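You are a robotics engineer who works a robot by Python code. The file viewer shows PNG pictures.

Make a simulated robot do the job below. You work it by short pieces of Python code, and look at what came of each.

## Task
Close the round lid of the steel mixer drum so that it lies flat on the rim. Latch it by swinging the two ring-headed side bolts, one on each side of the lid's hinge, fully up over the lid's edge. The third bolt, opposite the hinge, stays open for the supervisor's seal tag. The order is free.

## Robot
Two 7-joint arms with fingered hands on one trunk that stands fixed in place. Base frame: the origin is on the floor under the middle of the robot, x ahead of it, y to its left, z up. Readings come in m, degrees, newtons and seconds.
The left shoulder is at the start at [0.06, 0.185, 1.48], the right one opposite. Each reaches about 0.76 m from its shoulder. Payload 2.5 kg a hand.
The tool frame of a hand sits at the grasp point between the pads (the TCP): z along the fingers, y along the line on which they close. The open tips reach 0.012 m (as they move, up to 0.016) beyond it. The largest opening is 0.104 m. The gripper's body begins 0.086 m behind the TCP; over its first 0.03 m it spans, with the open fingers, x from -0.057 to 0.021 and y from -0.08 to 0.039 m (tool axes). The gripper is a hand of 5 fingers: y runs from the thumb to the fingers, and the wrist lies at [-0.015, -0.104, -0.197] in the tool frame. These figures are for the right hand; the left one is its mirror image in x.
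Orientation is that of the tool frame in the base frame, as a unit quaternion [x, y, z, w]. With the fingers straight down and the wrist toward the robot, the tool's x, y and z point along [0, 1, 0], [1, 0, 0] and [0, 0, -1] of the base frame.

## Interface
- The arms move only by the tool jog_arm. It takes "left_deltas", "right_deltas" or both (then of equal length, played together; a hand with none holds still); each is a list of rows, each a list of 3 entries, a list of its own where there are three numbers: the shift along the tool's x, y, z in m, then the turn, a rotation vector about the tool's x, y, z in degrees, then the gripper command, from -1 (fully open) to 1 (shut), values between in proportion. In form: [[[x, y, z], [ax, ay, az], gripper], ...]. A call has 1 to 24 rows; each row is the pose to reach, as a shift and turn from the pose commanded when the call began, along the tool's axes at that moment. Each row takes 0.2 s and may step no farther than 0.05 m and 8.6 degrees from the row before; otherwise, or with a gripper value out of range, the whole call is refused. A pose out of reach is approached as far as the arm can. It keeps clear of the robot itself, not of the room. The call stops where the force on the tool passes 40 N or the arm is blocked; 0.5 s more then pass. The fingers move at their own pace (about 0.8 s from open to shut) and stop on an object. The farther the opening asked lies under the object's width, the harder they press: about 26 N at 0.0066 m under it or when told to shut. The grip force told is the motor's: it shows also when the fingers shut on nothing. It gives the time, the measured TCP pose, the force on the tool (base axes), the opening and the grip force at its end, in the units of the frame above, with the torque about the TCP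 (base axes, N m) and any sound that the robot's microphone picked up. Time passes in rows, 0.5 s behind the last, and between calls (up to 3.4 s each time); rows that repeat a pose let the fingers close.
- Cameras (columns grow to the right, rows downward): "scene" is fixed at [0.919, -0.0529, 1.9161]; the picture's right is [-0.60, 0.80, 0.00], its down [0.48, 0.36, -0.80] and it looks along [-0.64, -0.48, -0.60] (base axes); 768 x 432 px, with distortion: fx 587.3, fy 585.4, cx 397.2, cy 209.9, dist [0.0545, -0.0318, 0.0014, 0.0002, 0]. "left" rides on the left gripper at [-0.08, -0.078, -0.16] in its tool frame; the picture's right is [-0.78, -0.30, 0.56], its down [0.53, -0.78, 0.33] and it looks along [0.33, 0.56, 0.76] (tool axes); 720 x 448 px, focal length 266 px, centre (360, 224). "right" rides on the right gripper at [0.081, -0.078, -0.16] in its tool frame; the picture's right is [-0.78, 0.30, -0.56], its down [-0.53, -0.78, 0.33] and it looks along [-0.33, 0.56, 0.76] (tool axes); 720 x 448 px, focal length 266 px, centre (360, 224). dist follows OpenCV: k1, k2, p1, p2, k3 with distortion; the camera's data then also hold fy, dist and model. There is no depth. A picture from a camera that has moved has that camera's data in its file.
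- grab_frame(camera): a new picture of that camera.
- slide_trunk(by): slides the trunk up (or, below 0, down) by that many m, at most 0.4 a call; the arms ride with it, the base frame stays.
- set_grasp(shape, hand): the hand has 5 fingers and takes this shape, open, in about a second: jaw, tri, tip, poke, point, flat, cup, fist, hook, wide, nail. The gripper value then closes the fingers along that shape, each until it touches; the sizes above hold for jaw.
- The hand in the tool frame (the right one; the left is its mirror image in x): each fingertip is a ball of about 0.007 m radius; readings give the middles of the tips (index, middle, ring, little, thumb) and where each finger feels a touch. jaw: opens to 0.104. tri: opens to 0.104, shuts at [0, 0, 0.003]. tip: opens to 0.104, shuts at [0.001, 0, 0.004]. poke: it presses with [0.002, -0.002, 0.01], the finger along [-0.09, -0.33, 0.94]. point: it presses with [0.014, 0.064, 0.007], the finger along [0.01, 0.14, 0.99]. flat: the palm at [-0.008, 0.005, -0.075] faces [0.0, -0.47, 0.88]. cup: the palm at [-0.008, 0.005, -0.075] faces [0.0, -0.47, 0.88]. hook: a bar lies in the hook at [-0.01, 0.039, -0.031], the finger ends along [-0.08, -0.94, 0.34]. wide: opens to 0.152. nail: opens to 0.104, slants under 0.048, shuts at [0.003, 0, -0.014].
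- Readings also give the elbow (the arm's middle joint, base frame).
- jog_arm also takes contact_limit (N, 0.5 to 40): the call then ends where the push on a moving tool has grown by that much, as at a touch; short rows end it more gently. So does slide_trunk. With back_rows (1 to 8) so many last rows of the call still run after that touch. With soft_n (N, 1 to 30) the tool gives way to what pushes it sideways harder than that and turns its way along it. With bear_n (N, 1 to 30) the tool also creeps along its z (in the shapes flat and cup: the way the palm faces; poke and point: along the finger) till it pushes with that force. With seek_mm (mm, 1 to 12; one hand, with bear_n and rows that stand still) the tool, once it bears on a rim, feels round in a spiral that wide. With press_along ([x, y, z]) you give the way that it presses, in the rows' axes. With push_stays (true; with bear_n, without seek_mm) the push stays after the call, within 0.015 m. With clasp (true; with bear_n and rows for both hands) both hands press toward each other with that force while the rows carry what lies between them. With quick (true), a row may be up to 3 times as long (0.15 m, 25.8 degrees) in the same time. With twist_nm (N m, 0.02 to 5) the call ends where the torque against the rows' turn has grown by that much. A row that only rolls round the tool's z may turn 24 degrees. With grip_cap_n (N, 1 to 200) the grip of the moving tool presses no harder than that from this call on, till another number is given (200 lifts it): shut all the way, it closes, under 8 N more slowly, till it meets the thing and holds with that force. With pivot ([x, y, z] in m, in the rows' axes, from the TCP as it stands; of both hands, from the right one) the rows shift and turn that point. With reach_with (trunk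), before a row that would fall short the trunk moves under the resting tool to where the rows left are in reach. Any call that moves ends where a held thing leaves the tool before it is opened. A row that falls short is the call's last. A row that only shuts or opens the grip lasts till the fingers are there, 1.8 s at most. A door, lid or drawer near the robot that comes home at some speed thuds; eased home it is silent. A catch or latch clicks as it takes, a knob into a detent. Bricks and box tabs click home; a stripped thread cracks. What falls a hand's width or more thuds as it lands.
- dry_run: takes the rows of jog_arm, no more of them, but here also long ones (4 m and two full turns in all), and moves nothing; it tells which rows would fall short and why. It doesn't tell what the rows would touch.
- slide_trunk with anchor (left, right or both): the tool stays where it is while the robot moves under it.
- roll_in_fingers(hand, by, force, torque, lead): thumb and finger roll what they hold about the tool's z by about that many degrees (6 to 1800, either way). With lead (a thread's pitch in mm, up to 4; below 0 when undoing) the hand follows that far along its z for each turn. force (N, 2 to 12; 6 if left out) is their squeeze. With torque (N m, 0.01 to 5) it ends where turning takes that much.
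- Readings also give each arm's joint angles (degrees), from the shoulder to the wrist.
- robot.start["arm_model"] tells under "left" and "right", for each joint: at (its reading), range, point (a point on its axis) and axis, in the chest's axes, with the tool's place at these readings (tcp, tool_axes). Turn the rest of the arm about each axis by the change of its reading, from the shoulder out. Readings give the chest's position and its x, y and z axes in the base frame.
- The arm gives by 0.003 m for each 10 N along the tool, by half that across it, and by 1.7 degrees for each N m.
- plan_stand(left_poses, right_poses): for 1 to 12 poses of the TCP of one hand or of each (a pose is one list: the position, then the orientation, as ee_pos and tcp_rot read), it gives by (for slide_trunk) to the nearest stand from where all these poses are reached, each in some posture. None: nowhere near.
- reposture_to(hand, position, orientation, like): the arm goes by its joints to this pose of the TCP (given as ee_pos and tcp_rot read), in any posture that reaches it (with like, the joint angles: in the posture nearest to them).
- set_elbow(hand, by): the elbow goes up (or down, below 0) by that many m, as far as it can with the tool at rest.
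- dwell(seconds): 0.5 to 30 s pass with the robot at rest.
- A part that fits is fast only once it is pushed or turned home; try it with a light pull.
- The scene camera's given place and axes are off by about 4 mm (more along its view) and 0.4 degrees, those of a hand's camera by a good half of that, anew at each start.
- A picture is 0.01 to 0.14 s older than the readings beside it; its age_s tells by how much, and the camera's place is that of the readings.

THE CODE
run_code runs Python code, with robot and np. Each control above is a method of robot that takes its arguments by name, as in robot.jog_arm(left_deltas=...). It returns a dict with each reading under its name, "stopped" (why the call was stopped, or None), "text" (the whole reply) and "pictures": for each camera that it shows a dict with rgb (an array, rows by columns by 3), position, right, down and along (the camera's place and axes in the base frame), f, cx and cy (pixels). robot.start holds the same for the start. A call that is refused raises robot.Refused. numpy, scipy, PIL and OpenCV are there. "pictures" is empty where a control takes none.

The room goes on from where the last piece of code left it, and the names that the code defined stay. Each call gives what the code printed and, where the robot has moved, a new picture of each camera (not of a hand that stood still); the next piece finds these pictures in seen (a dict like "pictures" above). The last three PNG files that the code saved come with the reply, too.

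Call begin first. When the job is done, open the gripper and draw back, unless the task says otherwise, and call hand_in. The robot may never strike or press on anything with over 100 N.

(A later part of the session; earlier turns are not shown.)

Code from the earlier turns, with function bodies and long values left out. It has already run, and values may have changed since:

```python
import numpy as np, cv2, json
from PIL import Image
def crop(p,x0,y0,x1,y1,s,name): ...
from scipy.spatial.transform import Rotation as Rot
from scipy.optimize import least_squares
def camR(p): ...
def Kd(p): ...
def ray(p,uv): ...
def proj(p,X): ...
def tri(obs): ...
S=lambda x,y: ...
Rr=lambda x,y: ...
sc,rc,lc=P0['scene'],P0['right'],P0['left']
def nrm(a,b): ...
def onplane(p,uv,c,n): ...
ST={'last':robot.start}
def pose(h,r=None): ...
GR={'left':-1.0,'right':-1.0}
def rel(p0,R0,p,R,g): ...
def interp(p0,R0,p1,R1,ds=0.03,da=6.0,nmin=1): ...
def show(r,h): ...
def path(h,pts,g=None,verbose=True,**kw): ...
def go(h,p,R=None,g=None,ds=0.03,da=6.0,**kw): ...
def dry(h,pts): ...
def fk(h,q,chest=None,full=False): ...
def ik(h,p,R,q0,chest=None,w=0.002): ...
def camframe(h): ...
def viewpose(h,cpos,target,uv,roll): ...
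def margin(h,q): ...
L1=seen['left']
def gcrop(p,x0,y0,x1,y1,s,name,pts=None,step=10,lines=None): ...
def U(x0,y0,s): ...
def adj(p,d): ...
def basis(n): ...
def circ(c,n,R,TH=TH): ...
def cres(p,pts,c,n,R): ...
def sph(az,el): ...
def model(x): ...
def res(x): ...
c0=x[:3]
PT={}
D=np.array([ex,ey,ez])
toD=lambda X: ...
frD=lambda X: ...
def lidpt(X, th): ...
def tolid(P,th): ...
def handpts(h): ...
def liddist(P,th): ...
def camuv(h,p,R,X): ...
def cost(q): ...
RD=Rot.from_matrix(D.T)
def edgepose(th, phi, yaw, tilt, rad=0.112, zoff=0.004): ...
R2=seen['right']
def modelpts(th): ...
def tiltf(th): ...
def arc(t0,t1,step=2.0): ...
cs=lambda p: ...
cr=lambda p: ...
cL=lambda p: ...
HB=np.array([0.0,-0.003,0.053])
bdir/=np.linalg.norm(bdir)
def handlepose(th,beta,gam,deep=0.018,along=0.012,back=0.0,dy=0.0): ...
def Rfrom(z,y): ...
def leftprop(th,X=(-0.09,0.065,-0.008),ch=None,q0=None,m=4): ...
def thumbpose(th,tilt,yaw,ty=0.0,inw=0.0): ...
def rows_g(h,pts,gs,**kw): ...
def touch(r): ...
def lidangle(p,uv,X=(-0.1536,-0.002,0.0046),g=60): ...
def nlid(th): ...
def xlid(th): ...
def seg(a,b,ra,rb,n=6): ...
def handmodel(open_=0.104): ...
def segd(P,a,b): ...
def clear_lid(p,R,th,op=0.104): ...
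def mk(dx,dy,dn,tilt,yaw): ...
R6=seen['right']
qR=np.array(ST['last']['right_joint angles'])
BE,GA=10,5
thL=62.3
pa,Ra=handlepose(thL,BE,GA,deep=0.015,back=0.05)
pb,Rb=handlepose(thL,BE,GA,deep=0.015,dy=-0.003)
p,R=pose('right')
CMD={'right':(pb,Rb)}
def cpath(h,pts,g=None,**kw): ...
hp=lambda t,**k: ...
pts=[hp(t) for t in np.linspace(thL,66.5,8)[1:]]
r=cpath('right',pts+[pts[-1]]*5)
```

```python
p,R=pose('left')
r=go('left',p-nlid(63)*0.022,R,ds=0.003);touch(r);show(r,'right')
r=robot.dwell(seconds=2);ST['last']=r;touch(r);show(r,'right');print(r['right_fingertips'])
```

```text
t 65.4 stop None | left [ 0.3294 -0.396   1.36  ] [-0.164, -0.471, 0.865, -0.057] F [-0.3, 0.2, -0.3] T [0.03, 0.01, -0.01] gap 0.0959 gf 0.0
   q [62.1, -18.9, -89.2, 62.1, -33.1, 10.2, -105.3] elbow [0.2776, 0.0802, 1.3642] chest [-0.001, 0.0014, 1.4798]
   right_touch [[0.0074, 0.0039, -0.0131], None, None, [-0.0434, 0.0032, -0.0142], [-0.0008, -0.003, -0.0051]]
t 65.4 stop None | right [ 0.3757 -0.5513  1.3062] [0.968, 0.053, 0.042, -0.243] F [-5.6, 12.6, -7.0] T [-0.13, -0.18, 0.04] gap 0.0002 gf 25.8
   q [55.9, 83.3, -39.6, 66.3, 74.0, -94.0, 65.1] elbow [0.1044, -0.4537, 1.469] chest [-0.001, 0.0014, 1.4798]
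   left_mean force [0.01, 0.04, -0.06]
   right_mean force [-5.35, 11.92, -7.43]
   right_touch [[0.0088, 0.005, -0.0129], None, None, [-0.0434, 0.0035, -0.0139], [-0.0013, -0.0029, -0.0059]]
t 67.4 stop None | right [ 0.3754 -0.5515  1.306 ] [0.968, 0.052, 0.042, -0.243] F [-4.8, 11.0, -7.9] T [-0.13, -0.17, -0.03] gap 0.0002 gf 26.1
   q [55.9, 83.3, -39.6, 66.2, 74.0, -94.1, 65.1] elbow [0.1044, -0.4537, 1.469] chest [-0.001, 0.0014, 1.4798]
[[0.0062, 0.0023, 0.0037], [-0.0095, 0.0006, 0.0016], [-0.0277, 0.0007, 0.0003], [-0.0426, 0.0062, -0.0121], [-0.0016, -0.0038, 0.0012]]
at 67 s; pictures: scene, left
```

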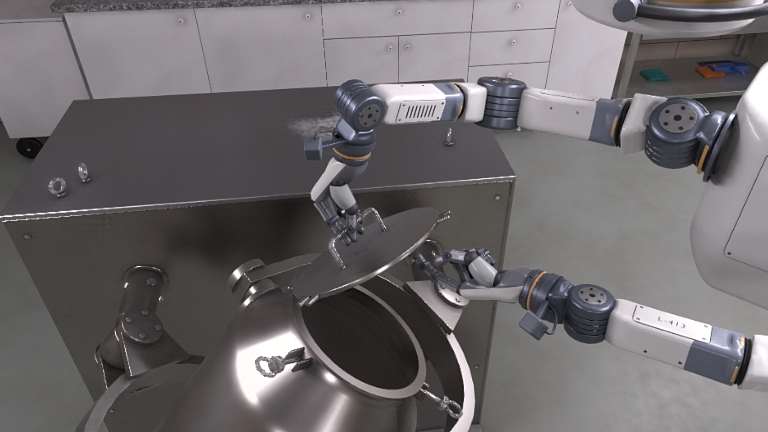

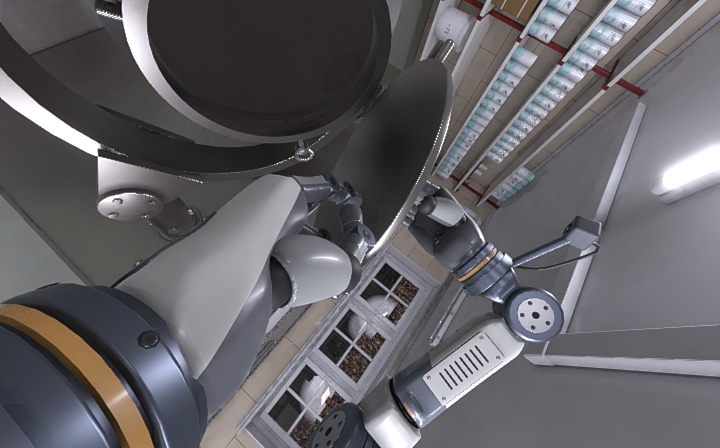

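```python
p,R=pose('left')
r=go('left',p+[0.03,0.10,0.0],R,ds=0.02)
pv,Rv=viewpose('left',np.array([0.56,-0.02,1.48]),c0,(470,150),170)
print(pv,ik('left',pv,Rv,r['left_joint angles']))
pts=interp(*pose('left'),pv,Rv);dry('left',pts)
r=path('left',pts);show(r,'right')
dry('right',[hp(t) for t in [60,52,45,38,30,24,18,12,6,0,-3]]+[hp(0,back=0.06)])
```

```text
t 69.0 stop None | left [ 0.3592 -0.2958  1.3592] [-0.165, -0.471, 0.865, -0.056] F [0.2, 1.1, 0.1] T [0.02, -0.01, 0.01] gap 0.0959 gf 0.0
   q [63.8, 2.8, -88.4, 82.7, -33.5, 11.8, -103.0] elbow [0.3042, 0.1802, 1.3595] chest [-0.001, 0.0015, 1.4798]
[ 0.4845 -0.085   1.3122] (array([  85.9284,    1.7847,  -91.3637,   28.2021,  -41.7652,   80.824 ,
       -164.2652]), np.float64(5.180271351675026e-05), np.float64(0.018561199384134315))
every row is in reach
left fingertips at the last pose, as now bent (base frame): [[0.524, -0.129, 1.291], [0.524, -0.047, 1.335], [0.526, -0.032, 1.328], [0.529, -0.022, 1.321], [0.525, -0.101, 1.322]]
t 72.5 stop None | left [ 0.4861 -0.0838  1.3159] [0.699, 0.472, -0.537, -0.022] F [0.3, -0.1, 0.6] T [-0.01, -0.02, -0.01] gap 0.0959 gf 0.1
   q [84.5, 2.1, -84.8, 28.9, -48.5, 82.0, -162.6] elbow [0.327, 0.1743, 1.457] chest [-0.001, 0.002, 1.4793]
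t 72.5 stop None | right [ 0.3754 -0.5515  1.3059] [0.968, 0.052, 0.042, -0.243] F [-5.6, 12.1, -6.4] T [-0.12, -0.18, 0.01] gap 0.0002 gf 26.4
   q [55.7, 83.3, -39.7, 66.2, 74.1, -93.9, 65.1] elbow [0.1035, -0.4508, 1.4691] chest [-0.001, 0.002, 1.4793]
every row is in reach
right fingertips at the last pose, as now bent (base frame): [[0.372, -0.479, 1.212], [0.358, -0.478, 1.204], [0.343, -0.478, 1.195], [0.323, -0.478, 1.197], [0.367, -0.473, 1.208]]
at 72 s; pictures: scene, left
```

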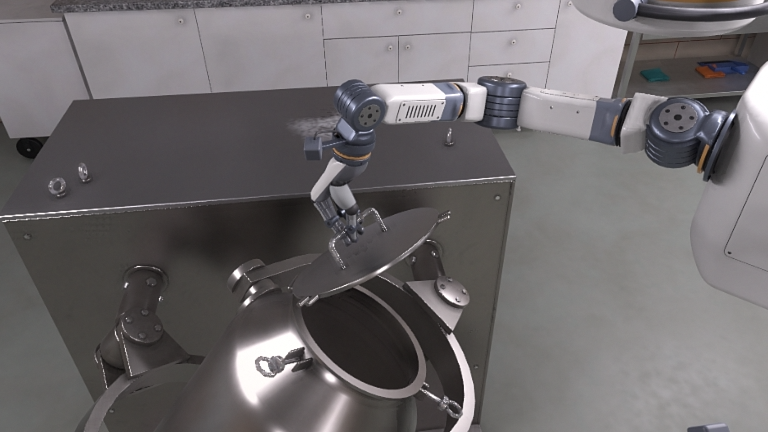

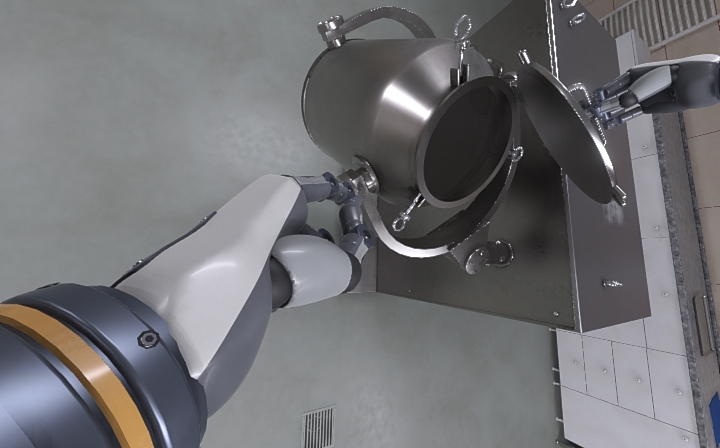

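```python
pts=[hp(t) for t in np.linspace(66.5,48,14)[1:]]
r=cpath('right',pts+[pts[-1]]*2)
f_=np.array(r['right_wrist_force']);print('lid-frame force',[round(float(f_@v),1) for v in (xlid(48),D[1],nlid(48))])
if not r['stopped'] and np.linalg.norm(f_)<25:
    pts=[hp(t) for t in np.linspace(48,30,14)[1:]]
    r=cpath('right',pts+[pts[-1]]*2)
    f_=np.array(r['right_wrist_force']);print('lid-frame force',[round(float(f_@v),1) for v in (xlid(30),D[1],nlid(30))])
print(r['right_fingertips'])
```

```text
t 75.5 stop None | right [ 0.3725 -0.5214  1.2705] [0.987, 0.028, 0.119, -0.106] F [0.3, 6.8, -8.3] T [-0.13, -0.16, 0.11] gap 0.0002 gf 25.8
   q [48.5, 99.8, -56.0, 100.3, 68.5, -70.3, 100.2] elbow [0.0458, -0.4512, 1.5109] chest [-0.0011, -0.0004, 1.4816]
   left_mean force [0.12, -0.29, -0.01]
   right_mean force [-0.27, 7.55, -8.8]
   right_touch [[0.007, 0.0041, -0.0126], None, None, [-0.0429, 0.0031, -0.0141], [0.0001, -0.0027, -0.0047]]
   cmd-meas [-0.0011 -0.0057  0.0054]
lid-frame force [-3.3, 0.8, -10.2]
t 78.8 stop None | right [ 0.3773 -0.5049  1.2297] [0.982, 0.004, 0.189, 0.029] F [3.6, 4.4, -10.0] T [-0.11, -0.12, 0.14] gap 0.0002 gf 25.9
   q [42.3, 97.1, -64.0, 115.6, 37.3, -72.3, 134.8] elbow [0.0571, -0.4552, 1.4985] chest [0.0009, 0.0013, 1.4807]
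   left_mean force [0.2, -0.01, 0.05]
   right_mean force [4.48, 4.27, -10.45]
   right_touch [[0.0072, 0.005, -0.0133], None, None, [-0.0432, 0.0028, -0.0143], [0.0003, -0.0022, -0.0047]]
   cmd-meas [-0.0026 -0.0017  0.0068]
lid-frame force [-2.7, 1.9, -11.0]
[[0.006, 0.0027, 0.0036], [-0.0095, 0.0006, 0.0016], [-0.0277, 0.0007, 0.0003], [-0.043, 0.0058, -0.0114], [-0.0016, -0.0038, 0.0012]]
at 79 s; pictures: scene, right
```

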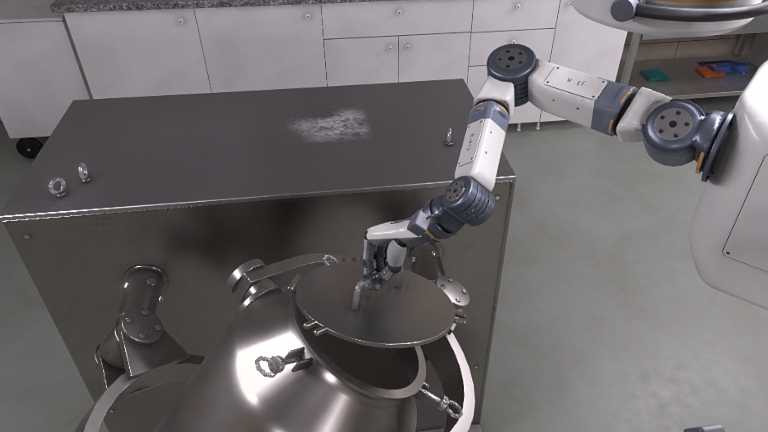

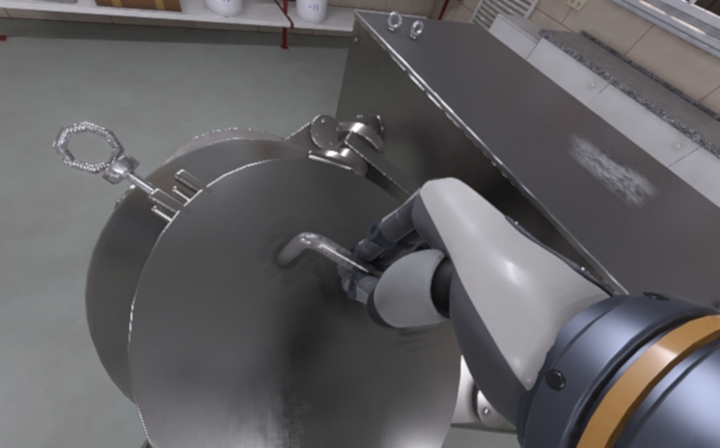

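```python
def lf(r,t):
    f_=np.array(r.get('right_mean force',r['right_wrist_force']));print('lid-frame force',[round(float(f_@v),1) for v in (xlid(t),D[1],nlid(t))]);return f_
pts=[hp(t) for t in np.linspace(30,9,17)[1:]]
r=cpath('right',pts+[pts[-1]]*3);f_=lf(r,9)
if not r['stopped'] and np.linalg.norm(f_)<22:
    pts=[hp(t) for t in np.linspace(9,0,21)[1:]]
    r=cpath('right',pts+[pts[-1]]*3);f_=lf(r,0)
print(r['text'][:300])
L7=robot.grab_frame(camera='left')['pictures']['left']
gcrop(L7,360,0,620,260,4,'a.png')
```

```text
t 82.7 stop None | right [ 0.3911 -0.4974  1.183 ] [0.943, -0.026, 0.269, 0.193] F [8.3, -0.9, -8.5] T [-0.18, 0.02, 0.14] gap 0.0002 gf 25.9
   q [34.3, 79.0, -71.2, 111.3, 5.2, -91.9, 158.3] elbow [0.1052, -0.4453, 1.4281] chest [0.0018, -0.0015, 1.4818]
   left_mean force [-0.09, -0.11, 0.29]
   right_mean force [6.53, -1.39, -7.96]
   right_touch [[0.0069, 0.0056, -0.0133], None, None, [-0.0432, 0.0044, -0.0152], [0.0002, -0.0014, -0.0046]]
   cmd-meas [-0.0032  0.      0.0041]
lid-frame force [0.3, 2.4, -10.1]
t 87.5 stop None | right [ 0.3962 -0.5003  1.1681] [0.917, -0.04, 0.298, 0.262] F [0.7, -2.5, 2.0] T [-0.06, 0.1, 0.16] gap 0.0002 gf 25.5
   q [32.3, 70.1, -73.2, 102.8, -4.3, -98.7, 162.9] elbow [0.1251, -0.4338, 1.3923] chest [-0.0007, -0.0009, 1.4818]
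   left_mean force [-0.28, -0.31, 0.31]
   right_mean force [1.52, -2.41, 2.12]
   right_touch [[0.008, 0.0061, -0.0172], None, None, [-0.0442, 0.0054, -0.0204], [0.0, -0.0025, -0.0186]]
   cmd-meas [-0.0001  0.0017 -0.0017]
lid-frame force [3.5, 0.8, 0.1]
time: 87.5
left_ee_pos: [0.4857, -0.0861, 1.314]
left_tcp_rot: [0.699, 0.472, -0.537, -0.023]
left_wrist_force: [-0.3, -0.2, -0.2]
left_mean force: [-0.28, -0.31, 0.31]
left_wrist_torque: [-0.05, -0.03, -0.04]
left_finger_gap: 0.0959
left_finger_force: 0.0
left_shape: point
left_fingertips: [[-0.013
at 88 s; pictures: scene, right, a.png
```

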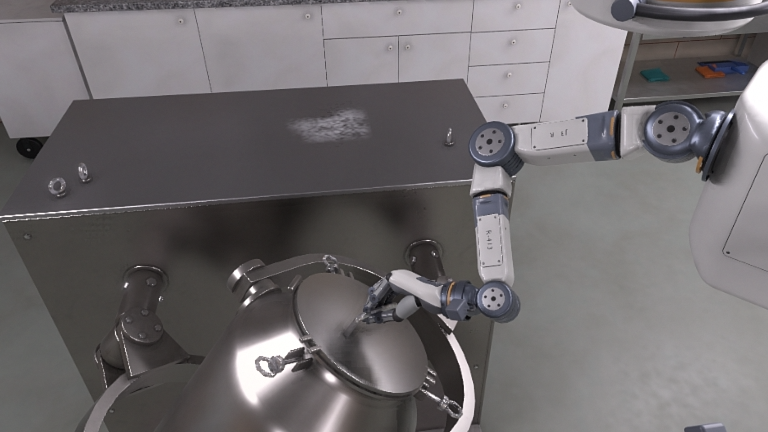

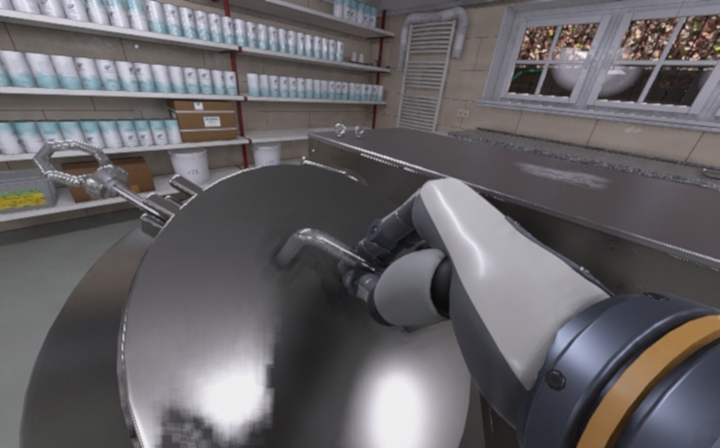

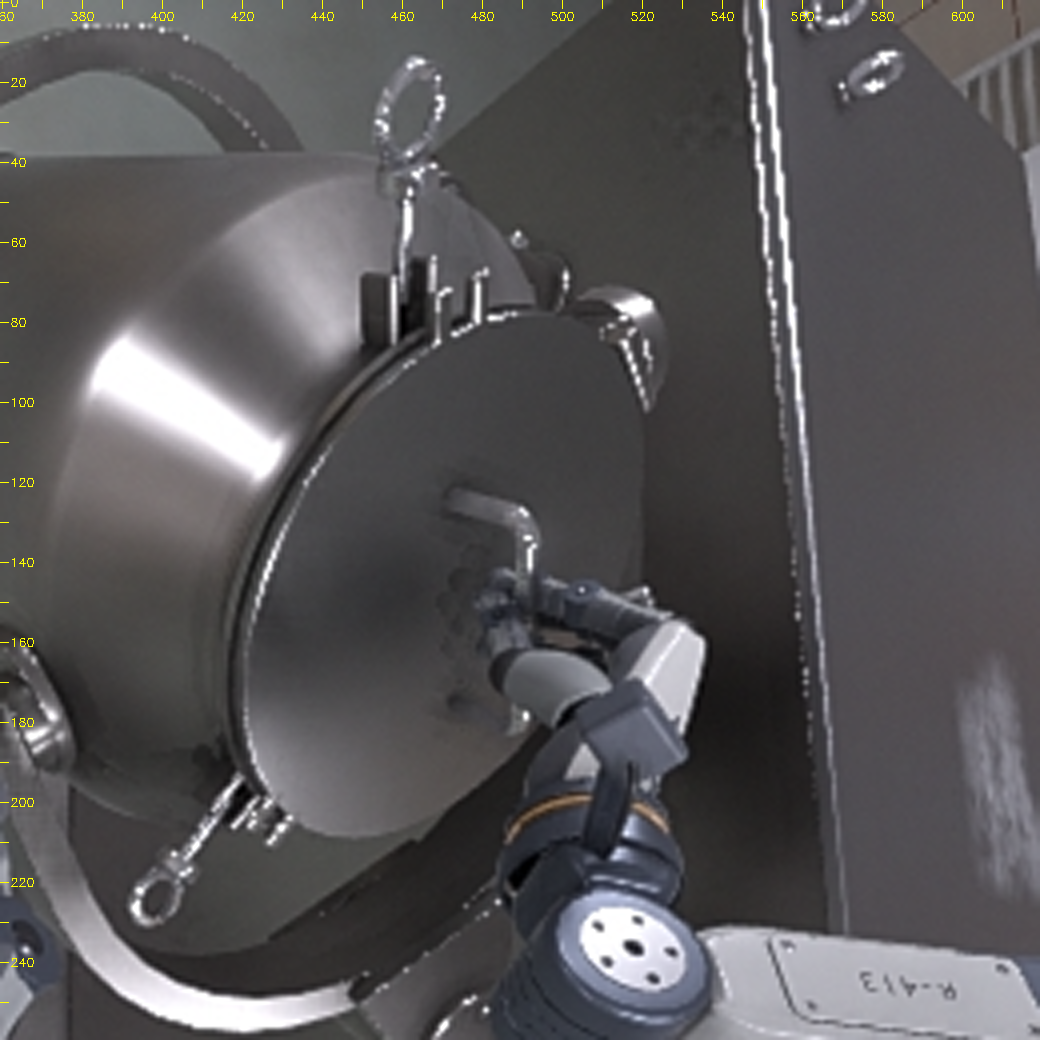

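```python
print([k for k in r if k not in robot.start])
r=cpath('right',[CMD['right']]*5,g=-0.1)
pts=[hp(0,back=b_) for b_ in np.linspace(0,0.075,9)[1:]]
dry('right',pts)
r=cpath('right',pts)
L8=robot.grab_frame(camera='left')['pictures']['left']
gcrop(cL(L8),360,0,620,260,4,'a.png',pts=modelpts(0)[48:])
```

```text
['left_mean force', 'right_mean force', 'right_touch', "right joints allow a turn about the tool's z of"]
t 89.9 stop None | right [ 0.3954 -0.4982  1.1663] [0.918, -0.042, 0.297, 0.26] F [0.7, -0.4, 0.0] T [0.0, -0.03, 0.02] gap 0.0556 gf 0.0
   q [32.3, 70.0, -73.2, 102.9, -4.2, -98.9, 163.1] elbow [0.1245, -0.4325, 1.3929] chest [-0.0009, -0.0006, 1.4818]
   left_mean force [-0.06, 0.09, -0.02]
   right_mean force [0.37, -0.55, 0.36]
   cmd-meas [ 0.0007 -0.0004  0.0001]
every row is in reach
right fingertips at the last pose, as now bent (base frame): [[0.355, -0.494, 1.235], [0.341, -0.496, 1.225], [0.325, -0.495, 1.218], [0.306, -0.492, 1.218], [0.367, -0.432, 1.199]]
t 92.0 stop None | right [ 0.3562 -0.4622  1.2176] [0.918, -0.042, 0.297, 0.26] F [1.1, 0.1, 0.5] T [0.01, 0.0, -0.02] gap 0.0556 gf 0.0
   q [31.2, 77.0, -71.3, 122.8, -2.4, -112.0, 162.3] elbow [0.1083, -0.4447, 1.4178] chest [-0.0009, -0.0006, 1.4818]
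   cmd-meas [0.0005 0.0015 0.0002]
at 92 s; pictures: scene, right, a.png
```

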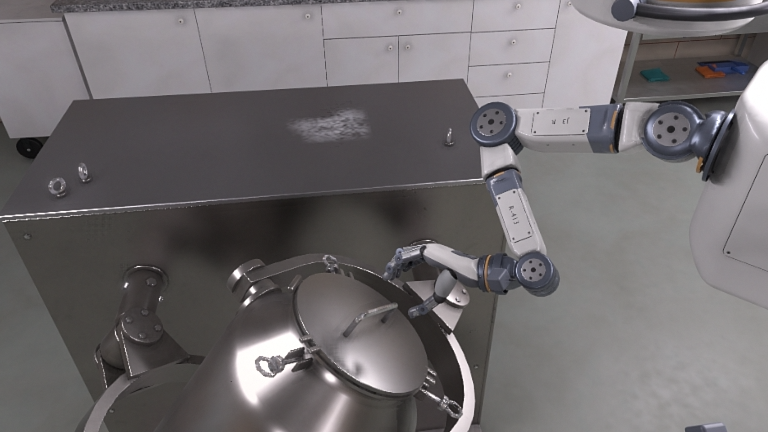

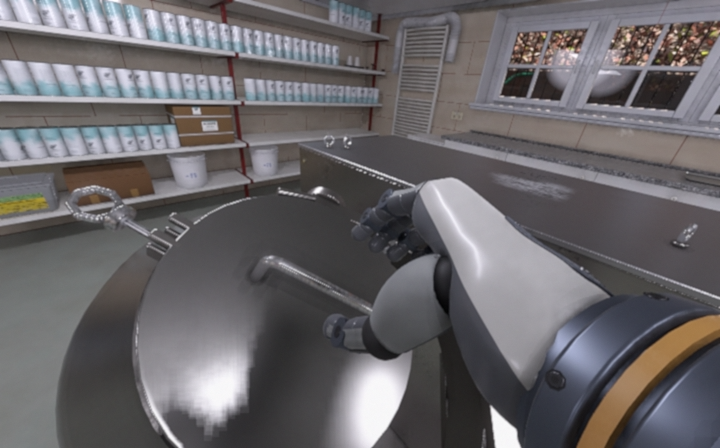

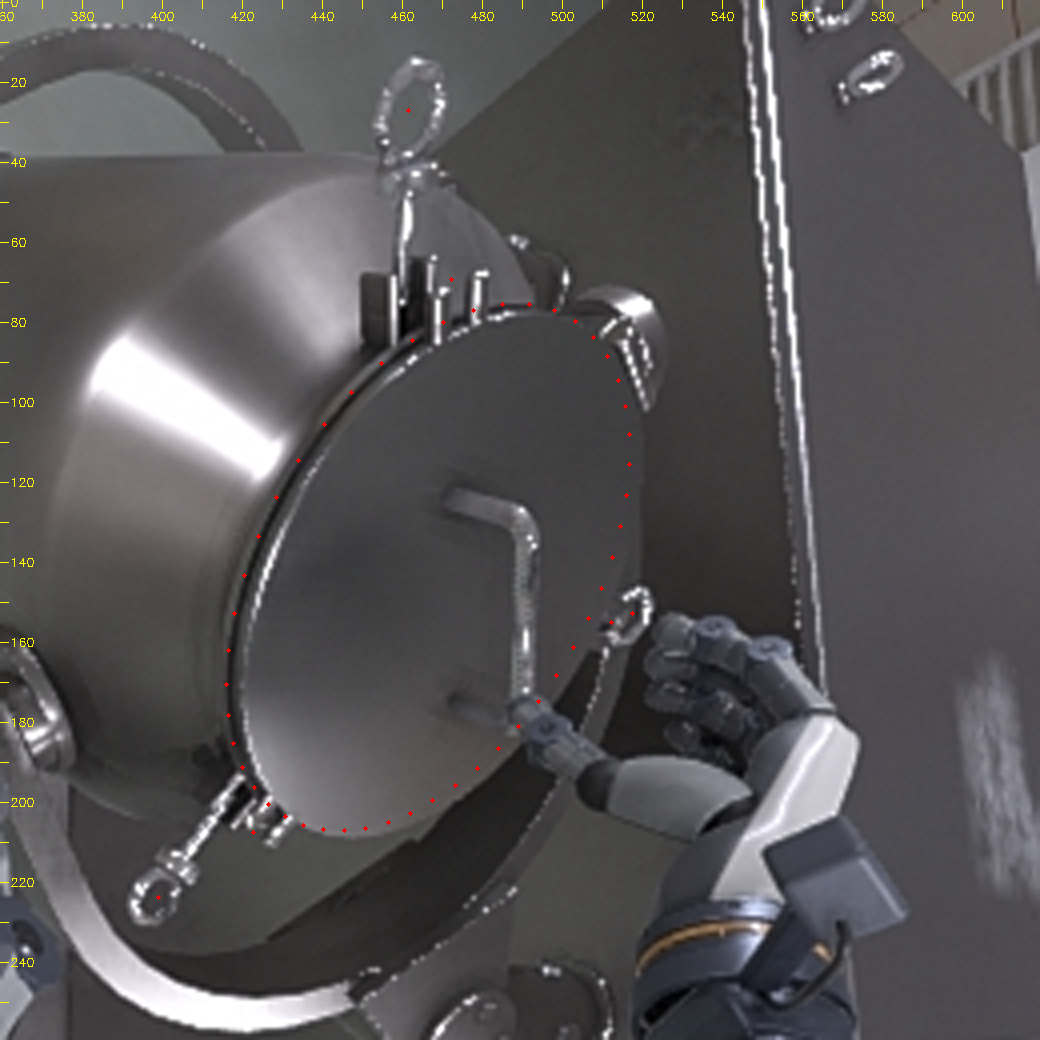

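```python
R8=seen['right'];S8=seen['scene']
def tile(items,name,cols=3):
    ims=[]
    for it in items:
        p,cx,cy,hw=it[:4];x0=int(max(0,cx-hw));y0=int(max(0,cy-hw));s=480/(2*hw)
        gcrop(p,x0,y0,x0+2*hw,y0+2*hw,s,'_t.png',pts=it[4] if len(it)>4 else None)
        im=np.zeros((480,480,3),np.uint8);a=np.array(Image.open('_t.png'))[:480,:480];im[:a.shape[0],:a.shape[1]]=a;ims.append(im);print(x0,y0,s)
    while len(ims)%cols: ims.append(np.zeros((480,480,3),np.uint8))
    Image.fromarray(np.vstack([np.hstack(ims[i:i+cols]) for i in range(0,len(ims),cols)])).save(name)
    import os;os.remove('_t.png')
tile([(R6,140,230,60),(R8,125,225,60),(R2,112,292,40),(L1,474,100,40),(L8,465,52,40),(S8,288,358,40)],'a.png')
tile([(R2,285,364,30),(R6,378,250,20),(L1,438,226,20),(L8,516,153,20),(S8,332,268,20),(rc,370,368,20)],'b.png')
```

```text
80 170 4.0
65 165 4.0
72 252 6.0
434 60 6.0
425 12 6.0
248 318 6.0
255 334 8.0
358 230 12.0
418 206 12.0
496 133 12.0
312 248 12.0
350 348 12.0
at 92 s; pictures: a.png, b.png
```

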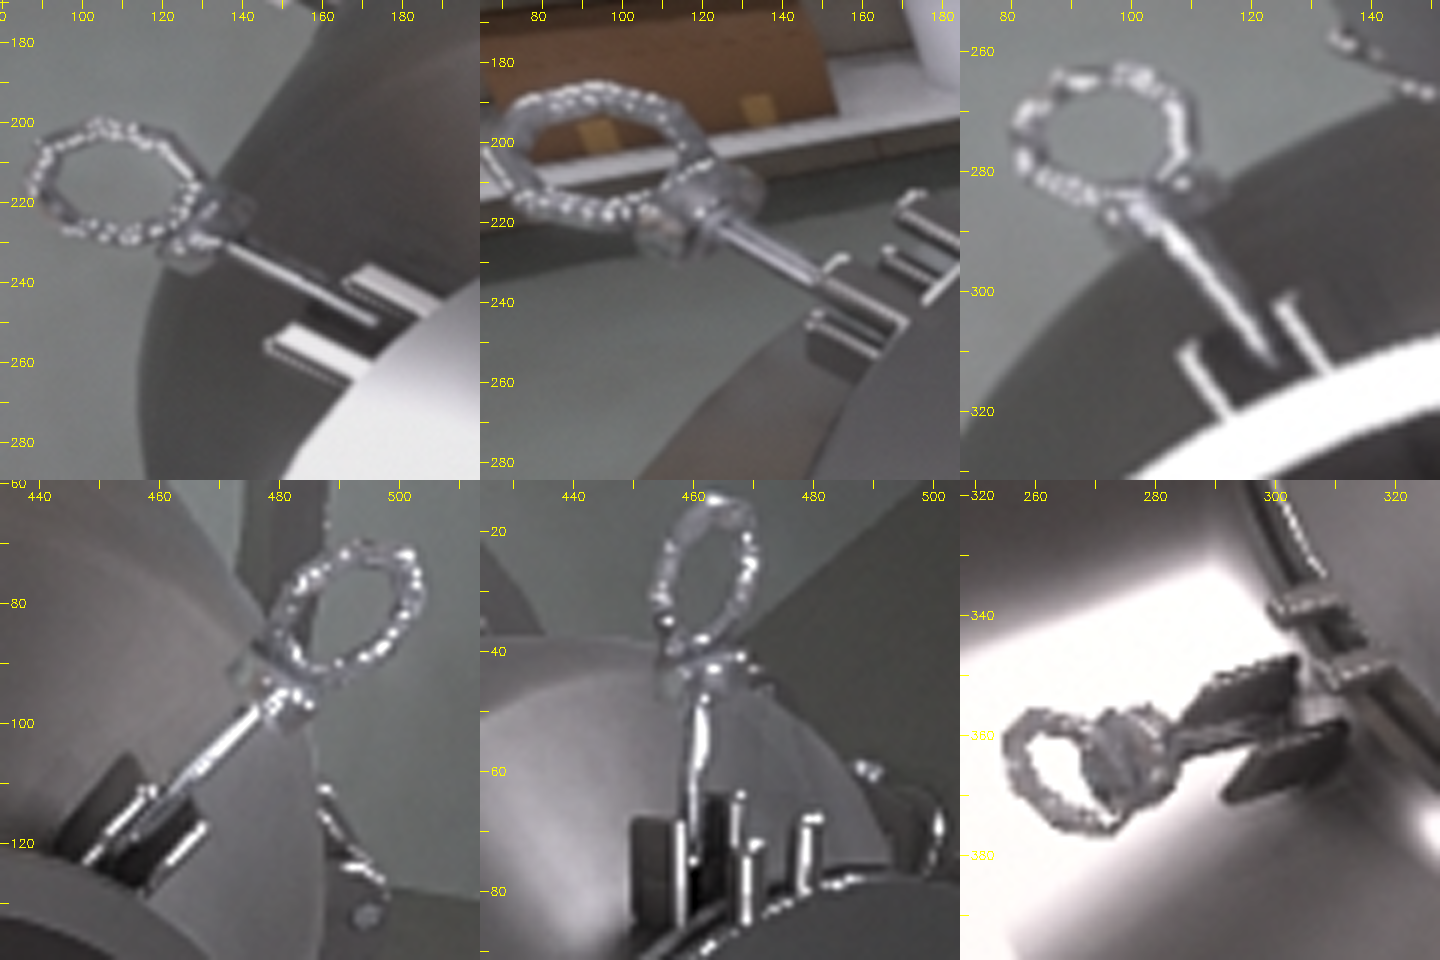

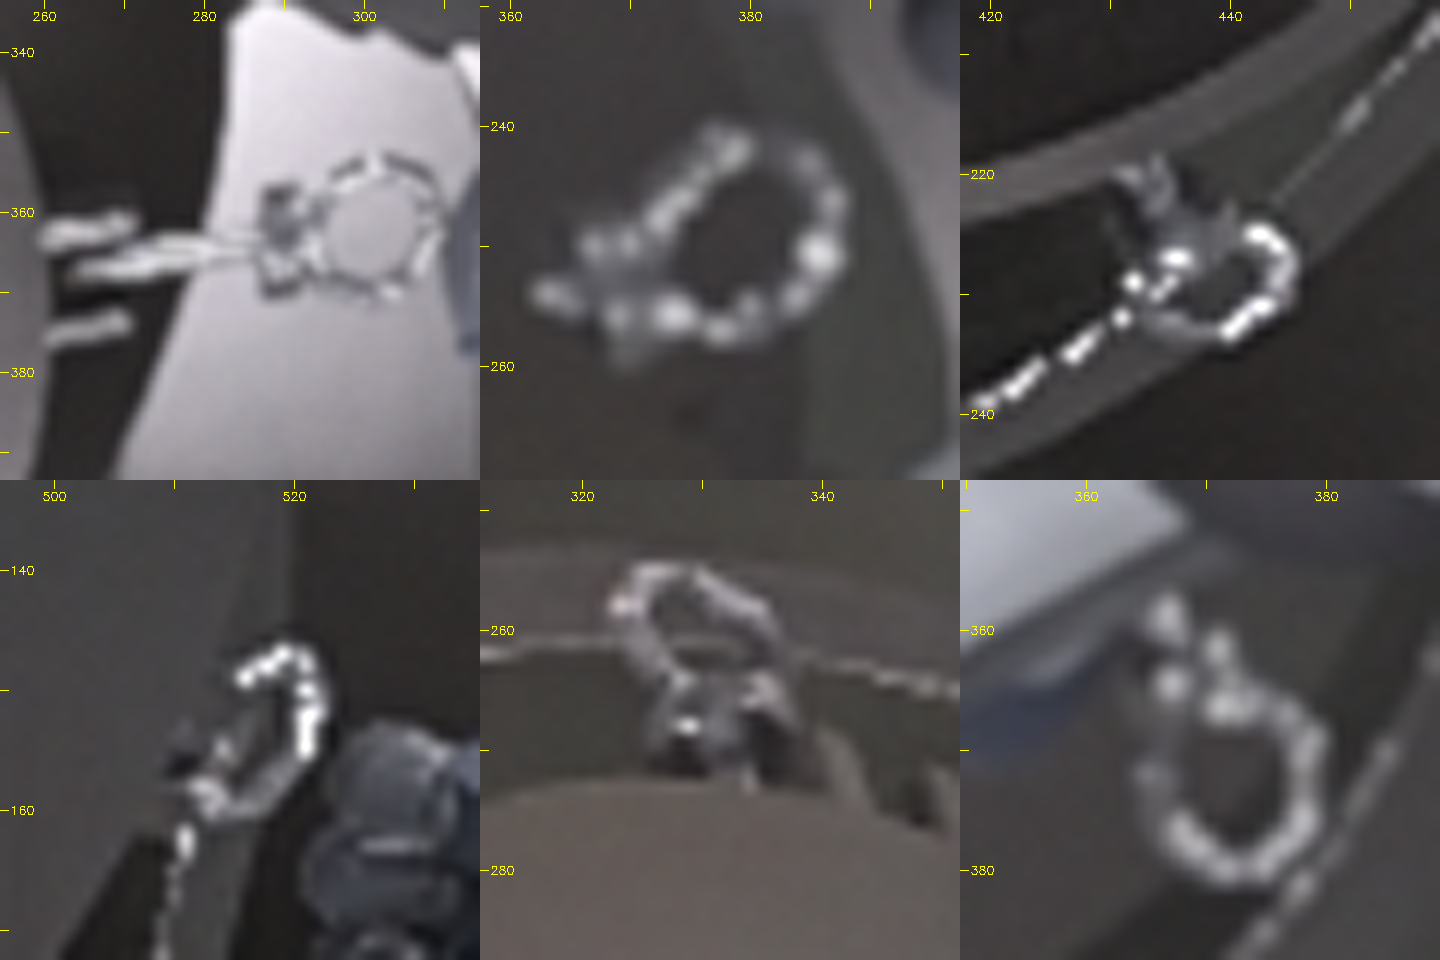

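```python
def T(i,x0,y0,s):
    ox,oy=(i%3)*480,(i//3)*480
    return lambda x,y:(x0+(x-ox)/s-0.5,y0+(y-oy)/s-0.5)
t=[T(0,80,170,4),T(1,65,165,4),T(2,72,252,6),T(3,434,60,6),T(4,425,12,6),T(5,248,318,6)]
cv=[cr(R6),cr(R8),cr(R2),cL(L1),cL(L8),cs(S8)]
ringN=[[(35,185),(55,142),(105,128),(160,145),(195,190),(170,228),(120,237),(60,222)],
 [(503,150),(530,108),(595,96),(660,112),(700,160),(620,208),(560,205),(515,185)],
 [(1022,135),(1055,85),(1130,75),(1175,110),(1178,160),(1100,198),(1035,180)],
 [(280,620),(305,580),(360,553),(405,560),(413,605),(380,652),(325,678),(290,660)],
 [(662,590),(680,530),(715,500),(745,520),(750,575),(730,630),(675,635)],
 [(1013,750),(1035,718),(1075,722),(1030,795),(1070,822),(1115,828)]]
def fitring(cv,t,ring,x0):
    def rs(x):
        o=[]
        for p,tt,pts in zip(cv,t,ring): o+=cres(p,[tt(*q) for q in pts],x[:3],sph(x[3],x[4]),x[5])
        return o
    s=least_squares(rs,x0,x_scale=0.01);return s.x,np.std(s.fun)
def bframe(ang):
    a=np.radians(ang);r_=RD.apply([np.cos(a),np.sin(a),0]);t_=RD.apply([-np.sin(a),np.cos(a),0]);return np.array([r_,t_,D[2]])
BN=bframe(59.5);BF=bframe(-59.5)
xr,e=fitring(cv,t,ringN,np.r_[PT['nring'],2.51,0.93,0.017]);print('near ring',BN@(xr[:3]-c0),BN@sph(*xr[3:5]),xr[5],e)
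for nm,ob in {'collar':[(0,(205,226)),(1,(700,205)),(2,(1155,200)),(3,(278,683)),(4,(698,670)),(5,(1135,760))],
              'shank end':[(0,(372,316)),(2,(1268,358)),(3,(135,838)),(4,(690,858))],
              'prongA':[(1,(838,263)),(4,(753,846)),(5,(1335,680))],'prongB':[(1,(912,200)),(4,(812,820)),(5,(1275,608))]}.items():
    X,e=tri([(cv[i],t[i](*q)) for i,q in ob]);print(nm,BN@(X-c0),np.round(e,4))
t2=[T(0,255,334,8),T(1,358,230,12),T(2,418,206,12),T(3,496,133,12),T(4,312,248,12),T(5,350,348,12)]
cv2_=[cr(R2),cr(R6),cL(L1),cL(L8),cs(S8),cr(rc)]
ringF=[[(315,225),(335,178),(380,163),(425,185),(437,225),(420,272),(380,290),(335,275)],
 [(662,215),(700,165),(740,145),(805,160),(832,210),(820,265),(770,315),(720,328),(675,312)],
 [(1262,232),(1288,262),(1268,305),(1230,330),(1165,327),(1135,290)],
 [(245,678),(290,655),(312,700),(305,750),(265,795),(220,808)],
 [(625,605),(650,572),(700,577),(755,610),(778,660),(645,660)],
 [(1155,775),(1180,835),(1235,868),(1285,850),(1308,790),(1295,720),(1235,700)]]
xf,e=fitring(cv2_,t2,ringF,np.r_[PT['fring'],2.51,0.93,0.017]);print('far ring',BF@(xf[:3]-c0),BF@sph(*xf[3:5]),xf[5],e)
for nm,ob in {'collar':[(0,(283,242)),(2,(1170,255)),(4,(718,720)),(5,(1195,672))]}.items():
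    X,e=tri([(cv2_[i],t2[i](*q)) for i,q in ob]);print(nm,BF@(X-c0),np.round(e,4))
print(BN,BF)
```

```text
near ring [ 0.2121 -0.0012 -0.0227] [0.011  0.0031 0.9999] 0.016019429073157877 0.8251495158762083
collar [ 0.191  -0.0011 -0.0253] [0.0013 0.0015 0.0008 0.0016 0.0004 0.0017]
shank end [ 0.1414 -0.0012 -0.028 ] [0.0009 0.0012 0.0006 0.0008]
prongA [0.1506 0.0092 0.006 ] [0.0019 0.001  0.0023]
prongB [ 0.1507 -0.0144  0.0045] [0.0005 0.0005 0.001 ]
far ring [ 0.2177 -0.0023 -0.0224] [-0.1313  0.0803  0.9881] 0.01536326319316523 0.6982865036724077
collar [ 0.1948 -0.0011 -0.0209] [0.0014 0.0046 0.0024 0.0039]
[[ 0.8496 -0.0224  0.527 ]
 [ 0.2037  0.9355 -0.2886]
 [-0.4866  0.3526  0.7994]] [[-0.59   -0.8074 -0.0031]
 [ 0.6443 -0.4732  0.6009]
 [-0.4866  0.3526  0.7994]]
at 92 s; pictures: none, as the robot has not moved
```

```python
r=robot.set_grasp(shape='tri',hand='right');ST['last']=r;GR['right']=-1;print(r['right_fingertips']);show(r,'right')
BOLT={'N':dict(B=BN,sg=-1,piv=np.array([0.143,-0.0012,-0.026]),L=0.0692,a0=2.7),
      'F':dict(B=BF,sg=1,piv=np.array([0.145,-0.0015,-0.026]),L=0.0700,a0=2.7)}
def ringc(b,al):
    o=BOLT[b];a=np.radians(al);return c0+(o['piv']+o['L']*np.array([np.cos(a),0,np.sin(a)]))@o['B']
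def boltpose(b,al,tilt,lean=0,deep=0.007,back=0,dx=0.002,dy=0):
    o=BOLT[b];r_,t_,e_=o['B'];tl=np.radians(tilt)
    R=Rfrom(-e_*np.cos(tl)+r_*np.sin(tl),o['sg']*t_)*Rot.from_euler('x',lean,degrees=True)
    return ringc(b,al)+R.apply([dx,dy,deep-back]),R
qR=np.array(r['right_joint angles'])
for b,seq in [('N',[(3,0,0.06),(3,0,0),(45,15,0),(90,32,0)]),('N',[(3,15,0.06),(3,15,0),(45,22,0),(90,32,0)]),('F',[(3,-15,0.06),(3,-15,0),(45,15,0),(90,42,0)])]:
  for dz in [0,-0.1,-0.2]:
    q=qR.copy();ch=np.array(r['chest position'])+[0,0,dz];print(b,dz)
    for al,tl,bk in seq:
        p,R=boltpose(b,al,tl,back=bk);q,e,a=ik('right',p,R,q,ch);print('   ',al,tl,p,q.round(),round(e,4),margin('right',q).round())
```

```text
[[0.0081, 0.0583, 0.0032], [-0.0092, 0.0579, 0.0041], [-0.0254, -0.0081, -0.0502], [-0.0377, -0.0089, -0.0581], [0.0002, -0.0592, 0.0017]]
t 92.9 stop None | right [ 0.3562 -0.4622  1.2173] [0.918, -0.042, 0.297, 0.26] F [0.5, -0.7, -0.1] T [0.02, 0.0, -0.01] gap 0.0982 gf 0.0
   q [31.2, 76.9, -71.3, 122.7, -2.4, -112.0, 162.3] elbow [0.1083, -0.4447, 1.4178] chest [-0.0009, -0.0006, 1.4818]
N 0
    3 0 [ 0.5723 -0.5064  1.2682] [ 63.  50. -64.  68.  10. -86. 127.] 0.0 29.0
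    3 0 [ 0.6015 -0.5276  1.2202] [ 64.  40. -66.  43.   7. -71. 128.] 0.0 41.0
    45 15 [ 0.5634 -0.5109  1.2473] [ 52.  58. -65.  78.   0. -77. 148.] 0.0 24.0
    90 32 [ 0.5127 -0.5022  1.2397] [ 30.  66. -56.  92. -20. -77. 172.] 0.0 0.0
N -0.1
    3 0 [ 0.5723 -0.5064  1.2682] [ 73.  52. -61.  72.  13. -94. 115.] 0.0 21.0
    3 0 [ 0.6015 -0.5276  1.2202] [ 72.  46. -63.  55.  10. -81. 117.] 0.0 34.0
    45 15 [ 0.5634 -0.5109  1.2473] [ 62.  63. -61.  86.   7. -84. 135.] 0.0 31.0
    90 32 [ 0.5127 -0.5022  1.2397] [ 49.  77. -66. 105.  -6. -81. 163.] 0.0 9.0
N -0.2
    3 0 [ 0.5723 -0.5064  1.2682] [ 87.  49. -60.  67.  13. -99. 103.] 0.0 16.0
    3 0 [ 0.6015 -0.5276  1.2202] [ 84.  45. -61.  54.  12. -87. 106.] 0.0 28.0
    45 15 [ 0.5634 -0.5109  1.2473] [ 75.  62. -58.  86.  12. -90. 121.] 0.0 25.0
    90 32 [ 0.5127 -0.5022  1.2397] [ 64.  81. -63. 110.   5. -83. 148.] 0.0 24.0
N 0
    3 15 [ 0.5612 -0.5065  1.2599] [ 53.  59. -65.  81.   1. -79. 146.] 0.0 26.0
    3 15 [ 0.6026 -0.5273  1.2217] [ 56.  47. -67.  56.  -2. -66. 147.] 0.0 25.0
    45 22 [ 0.5638 -0.5107  1.2481] [ 49.  59. -66.  79.  -6. -74. 157.] 0.0 15.0
    90 32 [ 0.5127 -0.5022  1.2397] [ 30.  66. -56.  92. -20. -77. 172.] 0.0 0.0
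N -0.1
    3 15 [ 0.5612 -0.5065  1.2599] [ 62.  63. -59.  88.   7. -86. 133.] 0.0 29.0
    3 15 [ 0.6026 -0.5273  1.2217] [ 63.  54. -61.  69.   4. -75. 134.] 0.0 38.0
    45 22 [ 0.5638 -0.5107  1.2481] [ 58.  65. -61.  89.   2. -80. 143.] 0.0 29.0
    90 32 [ 0.5127 -0.5022  1.2397] [ 48.  77. -64. 105.  -6. -81. 163.] 0.0 9.0
N -0.2
    3 15 [ 0.5612 -0.5065  1.2599] [ 75.  61. -56.  87.  11. -92. 118.] 0.0 23.0
    3 15 [ 0.6026 -0.5273  1.2217] [ 74.  55. -58.  71.   8. -81. 120.] 0.0 34.0
    45 22 [ 0.5638 -0.5107  1.2481] [ 70.  65. -56.  91.   8. -86. 128.] 0.0 29.0
    90 32 [ 0.5127 -0.5022  1.2397] [ 61.  81. -59. 110.   5. -83. 147.] 0.0 25.0
F 0
    3 -15 [ 0.2565 -0.6832  1.1524] [ 119.  128. -141.   80.  -90.   -9.  172.] 0.0227 0.0
    3 -15 [ 0.2939 -0.6911  1.1061] [ 170.  128. -147.   23.  -29.   47.   79.] 0.002 0.0
    45 15 [ 0.282  -0.6618  1.142 ] [ 143.  143. -141.   84.  -29.  -13.   70.] 0.0 4.0
    90 42 [ 0.2989 -0.617   1.1591] [ 150.  147. -147.  101.  -32.  -44.   49.] 0.0246 0.0
F -0.1
    3 -15 [ 0.2565 -0.6832  1.1524] [ 111.  127. -121.   69.   -6.   28.   93.] 0.0 20.0
    3 -15 [ 0.2939 -0.6911  1.1061] [ 131.  122. -137.   58.   -7.   29.   88.] 0.0 10.0
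    45 15 [ 0.282  -0.6618  1.142 ] [ 116.  131. -127.  101.  -12.  -25.   75.] 0.0 16.0
    90 42 [ 0.2989 -0.617   1.1591] [ 122.  114. -147.  113.  -21.  -77.   76.] 0.0 0.0
F -0.2
    3 -15 [ 0.2565 -0.6832  1.1524] [ 87. 127. -99.  78.  -7.  26. 108.] 0.0 20.0
    3 -15 [ 0.2939 -0.6911  1.1061] [  99.  120. -111.   71.   -5.   23.  101.] 0.0 27.0
    45 15 [ 0.282  -0.6618  1.142 ] [ 78. 127. -96. 108.   2. -28.  86.] 0.0 20.0
    90 42 [ 0.2989 -0.617   1.1591] [ 75. 112. -94. 122.  -1. -78.  74.] 0.0 22.0
at 93 s; pictures: scene, right
```

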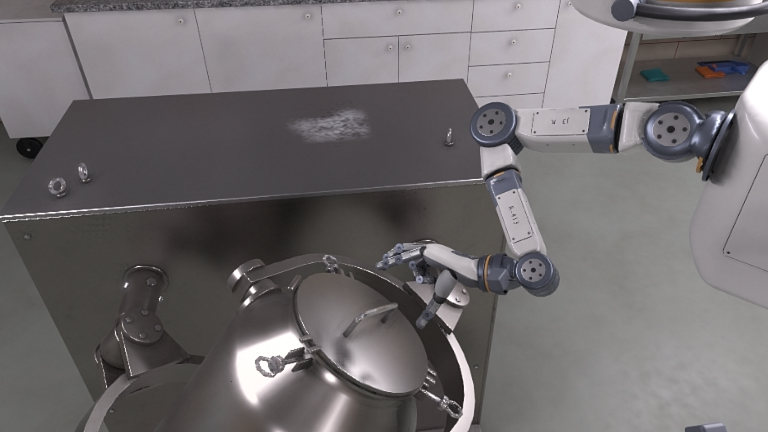

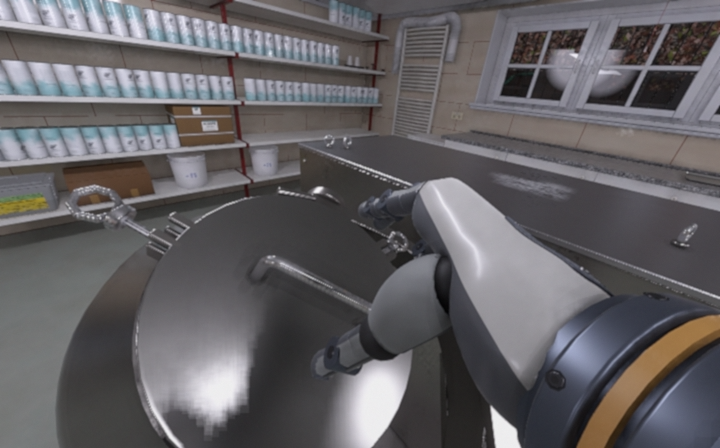

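```python
def handmodel(open_=0.104):
    yt=open_/2+0.0075;k=open_/0.104
    tm=[0,-0.016-0.025*k,-0.043]
    S_=seg([0,-yt,0.002],tm,0.008,0.010)+seg(tm,[0,-0.012,-0.088],0.013,0.016)
    for xx,zz in [(0.008,0.004),(-0.009,0.004)]:
        pm=[xx,0.04+0.022*k,zz-0.042+0.01*k]
        S_+=seg([xx,yt,zz],pm,0.0075,0.009,4)+seg(pm,[xx,0.024,-0.07],0.009,0.01,4)
    for xx,zz in [(-0.027,-0.05),(-0.041,-0.058)]:
        pm=[xx,0.025,zz+0.022];S_+=seg([xx,-0.008,zz],pm,0.008,0.01,4)+seg(pm,[xx,0.024,-0.07],0.01,0.01,4)
    for xx in (0.005,-0.018,-0.04): S_+=seg([xx,0.015,-0.078],[xx*0.5-0.008,-0.045,-0.13],0.016,0.026,4)
    S_+=seg([-0.015,-0.05,-0.13],[-0.015,-0.104,-0.197],0.036,0.04,4)+[np.array([0.081,-0.078,-0.16,0.022])]
    return np.array(S_)
cl_=lambda p,R,op=0.104:tuple(float(v) for v in clear_lid(p,R,0,op))
for al,tl in [(3,0),(25,8),(45,17),(70,30),(90,40),(95,40),(90,45)]: print(al,tl,cl_(*boltpose('N',al,tl),0.036),cl_(*boltpose('N',al,tl),0.06))
pw,Rw=boltpose('N',3,0,back=0.13)
pts=interp(*pose('right'),pw,Rw,0.025,5);print([cl_(*q) for q in pts]);dry('right',pts)
r=path('right',pts)
r=robot.slide_trunk(by=-0.2,anchor='right');ST['last']=r;show(r,'right');show(r,'left')
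```

```text
3 0 (0.0101, 0.0972) (0.0101, 0.0972)
25 8 (0.0147, 0.0826) (0.0147, 0.0826)
45 17 (0.0215, 0.063) (0.0215, 0.063)
70 30 (0.0184, 0.0321) (0.0246, 0.0321)
90 40 (0.0156, 0.0082) (0.017, 0.0082)
95 40 (0.0132, 0.0051) (0.014, 0.0051)
90 45 (0.0161, 0.0032) (0.0161, 0.0032)
[(0.0806, 0.0665), (0.0806, 0.0666), (0.0806, 0.0665), (0.0806, 0.0703), (0.0806, 0.0759), (0.0827, 0.0857), (0.0894, 0.0977), (0.0972, 0.113), (0.1055, 0.1306)]
every row is in reach
right fingertips at the last pose, as now bent (base frame): [[0.534, -0.536, 1.344], [0.521, -0.536, 1.335], [0.493, -0.455, 1.35], [0.479, -0.451, 1.35], [0.55, -0.426, 1.307]]
t 95.3 stop None | right [ 0.5364 -0.4794  1.3247] [0.946, -0.061, 0.27, 0.17] F [-1.0, 0.3, 0.3] T [-0.04, 0.0, -0.01] gap 0.0983 gf 0.0
   q [61.6, 57.1, -57.1, 87.4, 11.2, -100.0, 123.5] elbow [0.2061, -0.403, 1.4169] chest [-0.0004, -0.0012, 1.4822]
t 99.2 stop None | right [ 0.5366 -0.4795  1.3251] [0.946, -0.06, 0.271, 0.17] F [0.6, 0.1, 0.1] T [-0.01, -0.02, -0.02] gap 0.0983 gf 0.2
   q [91.9, 50.3, -56.1, 76.8, 12.1, -110.4, 97.5] elbow [0.2475, -0.381, 1.2986] chest [-0.0004, 0.0002, 1.2808]
t 99.2 stop None | left [ 0.4843 -0.0864  1.1165] [0.699, 0.472, -0.536, -0.023] F [0.3, 0.0, 0.8] T [-0.02, 0.0, 0.02] gap 0.0959 gf 0.0
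   q [84.5, 2.3, -84.9, 29.4, -48.5, 81.8, -162.4] elbow [0.332, 0.1798, 1.2575] chest [-0.0004, 0.0002, 1.2808]
at 99 s; pictures: scene, right, left
```

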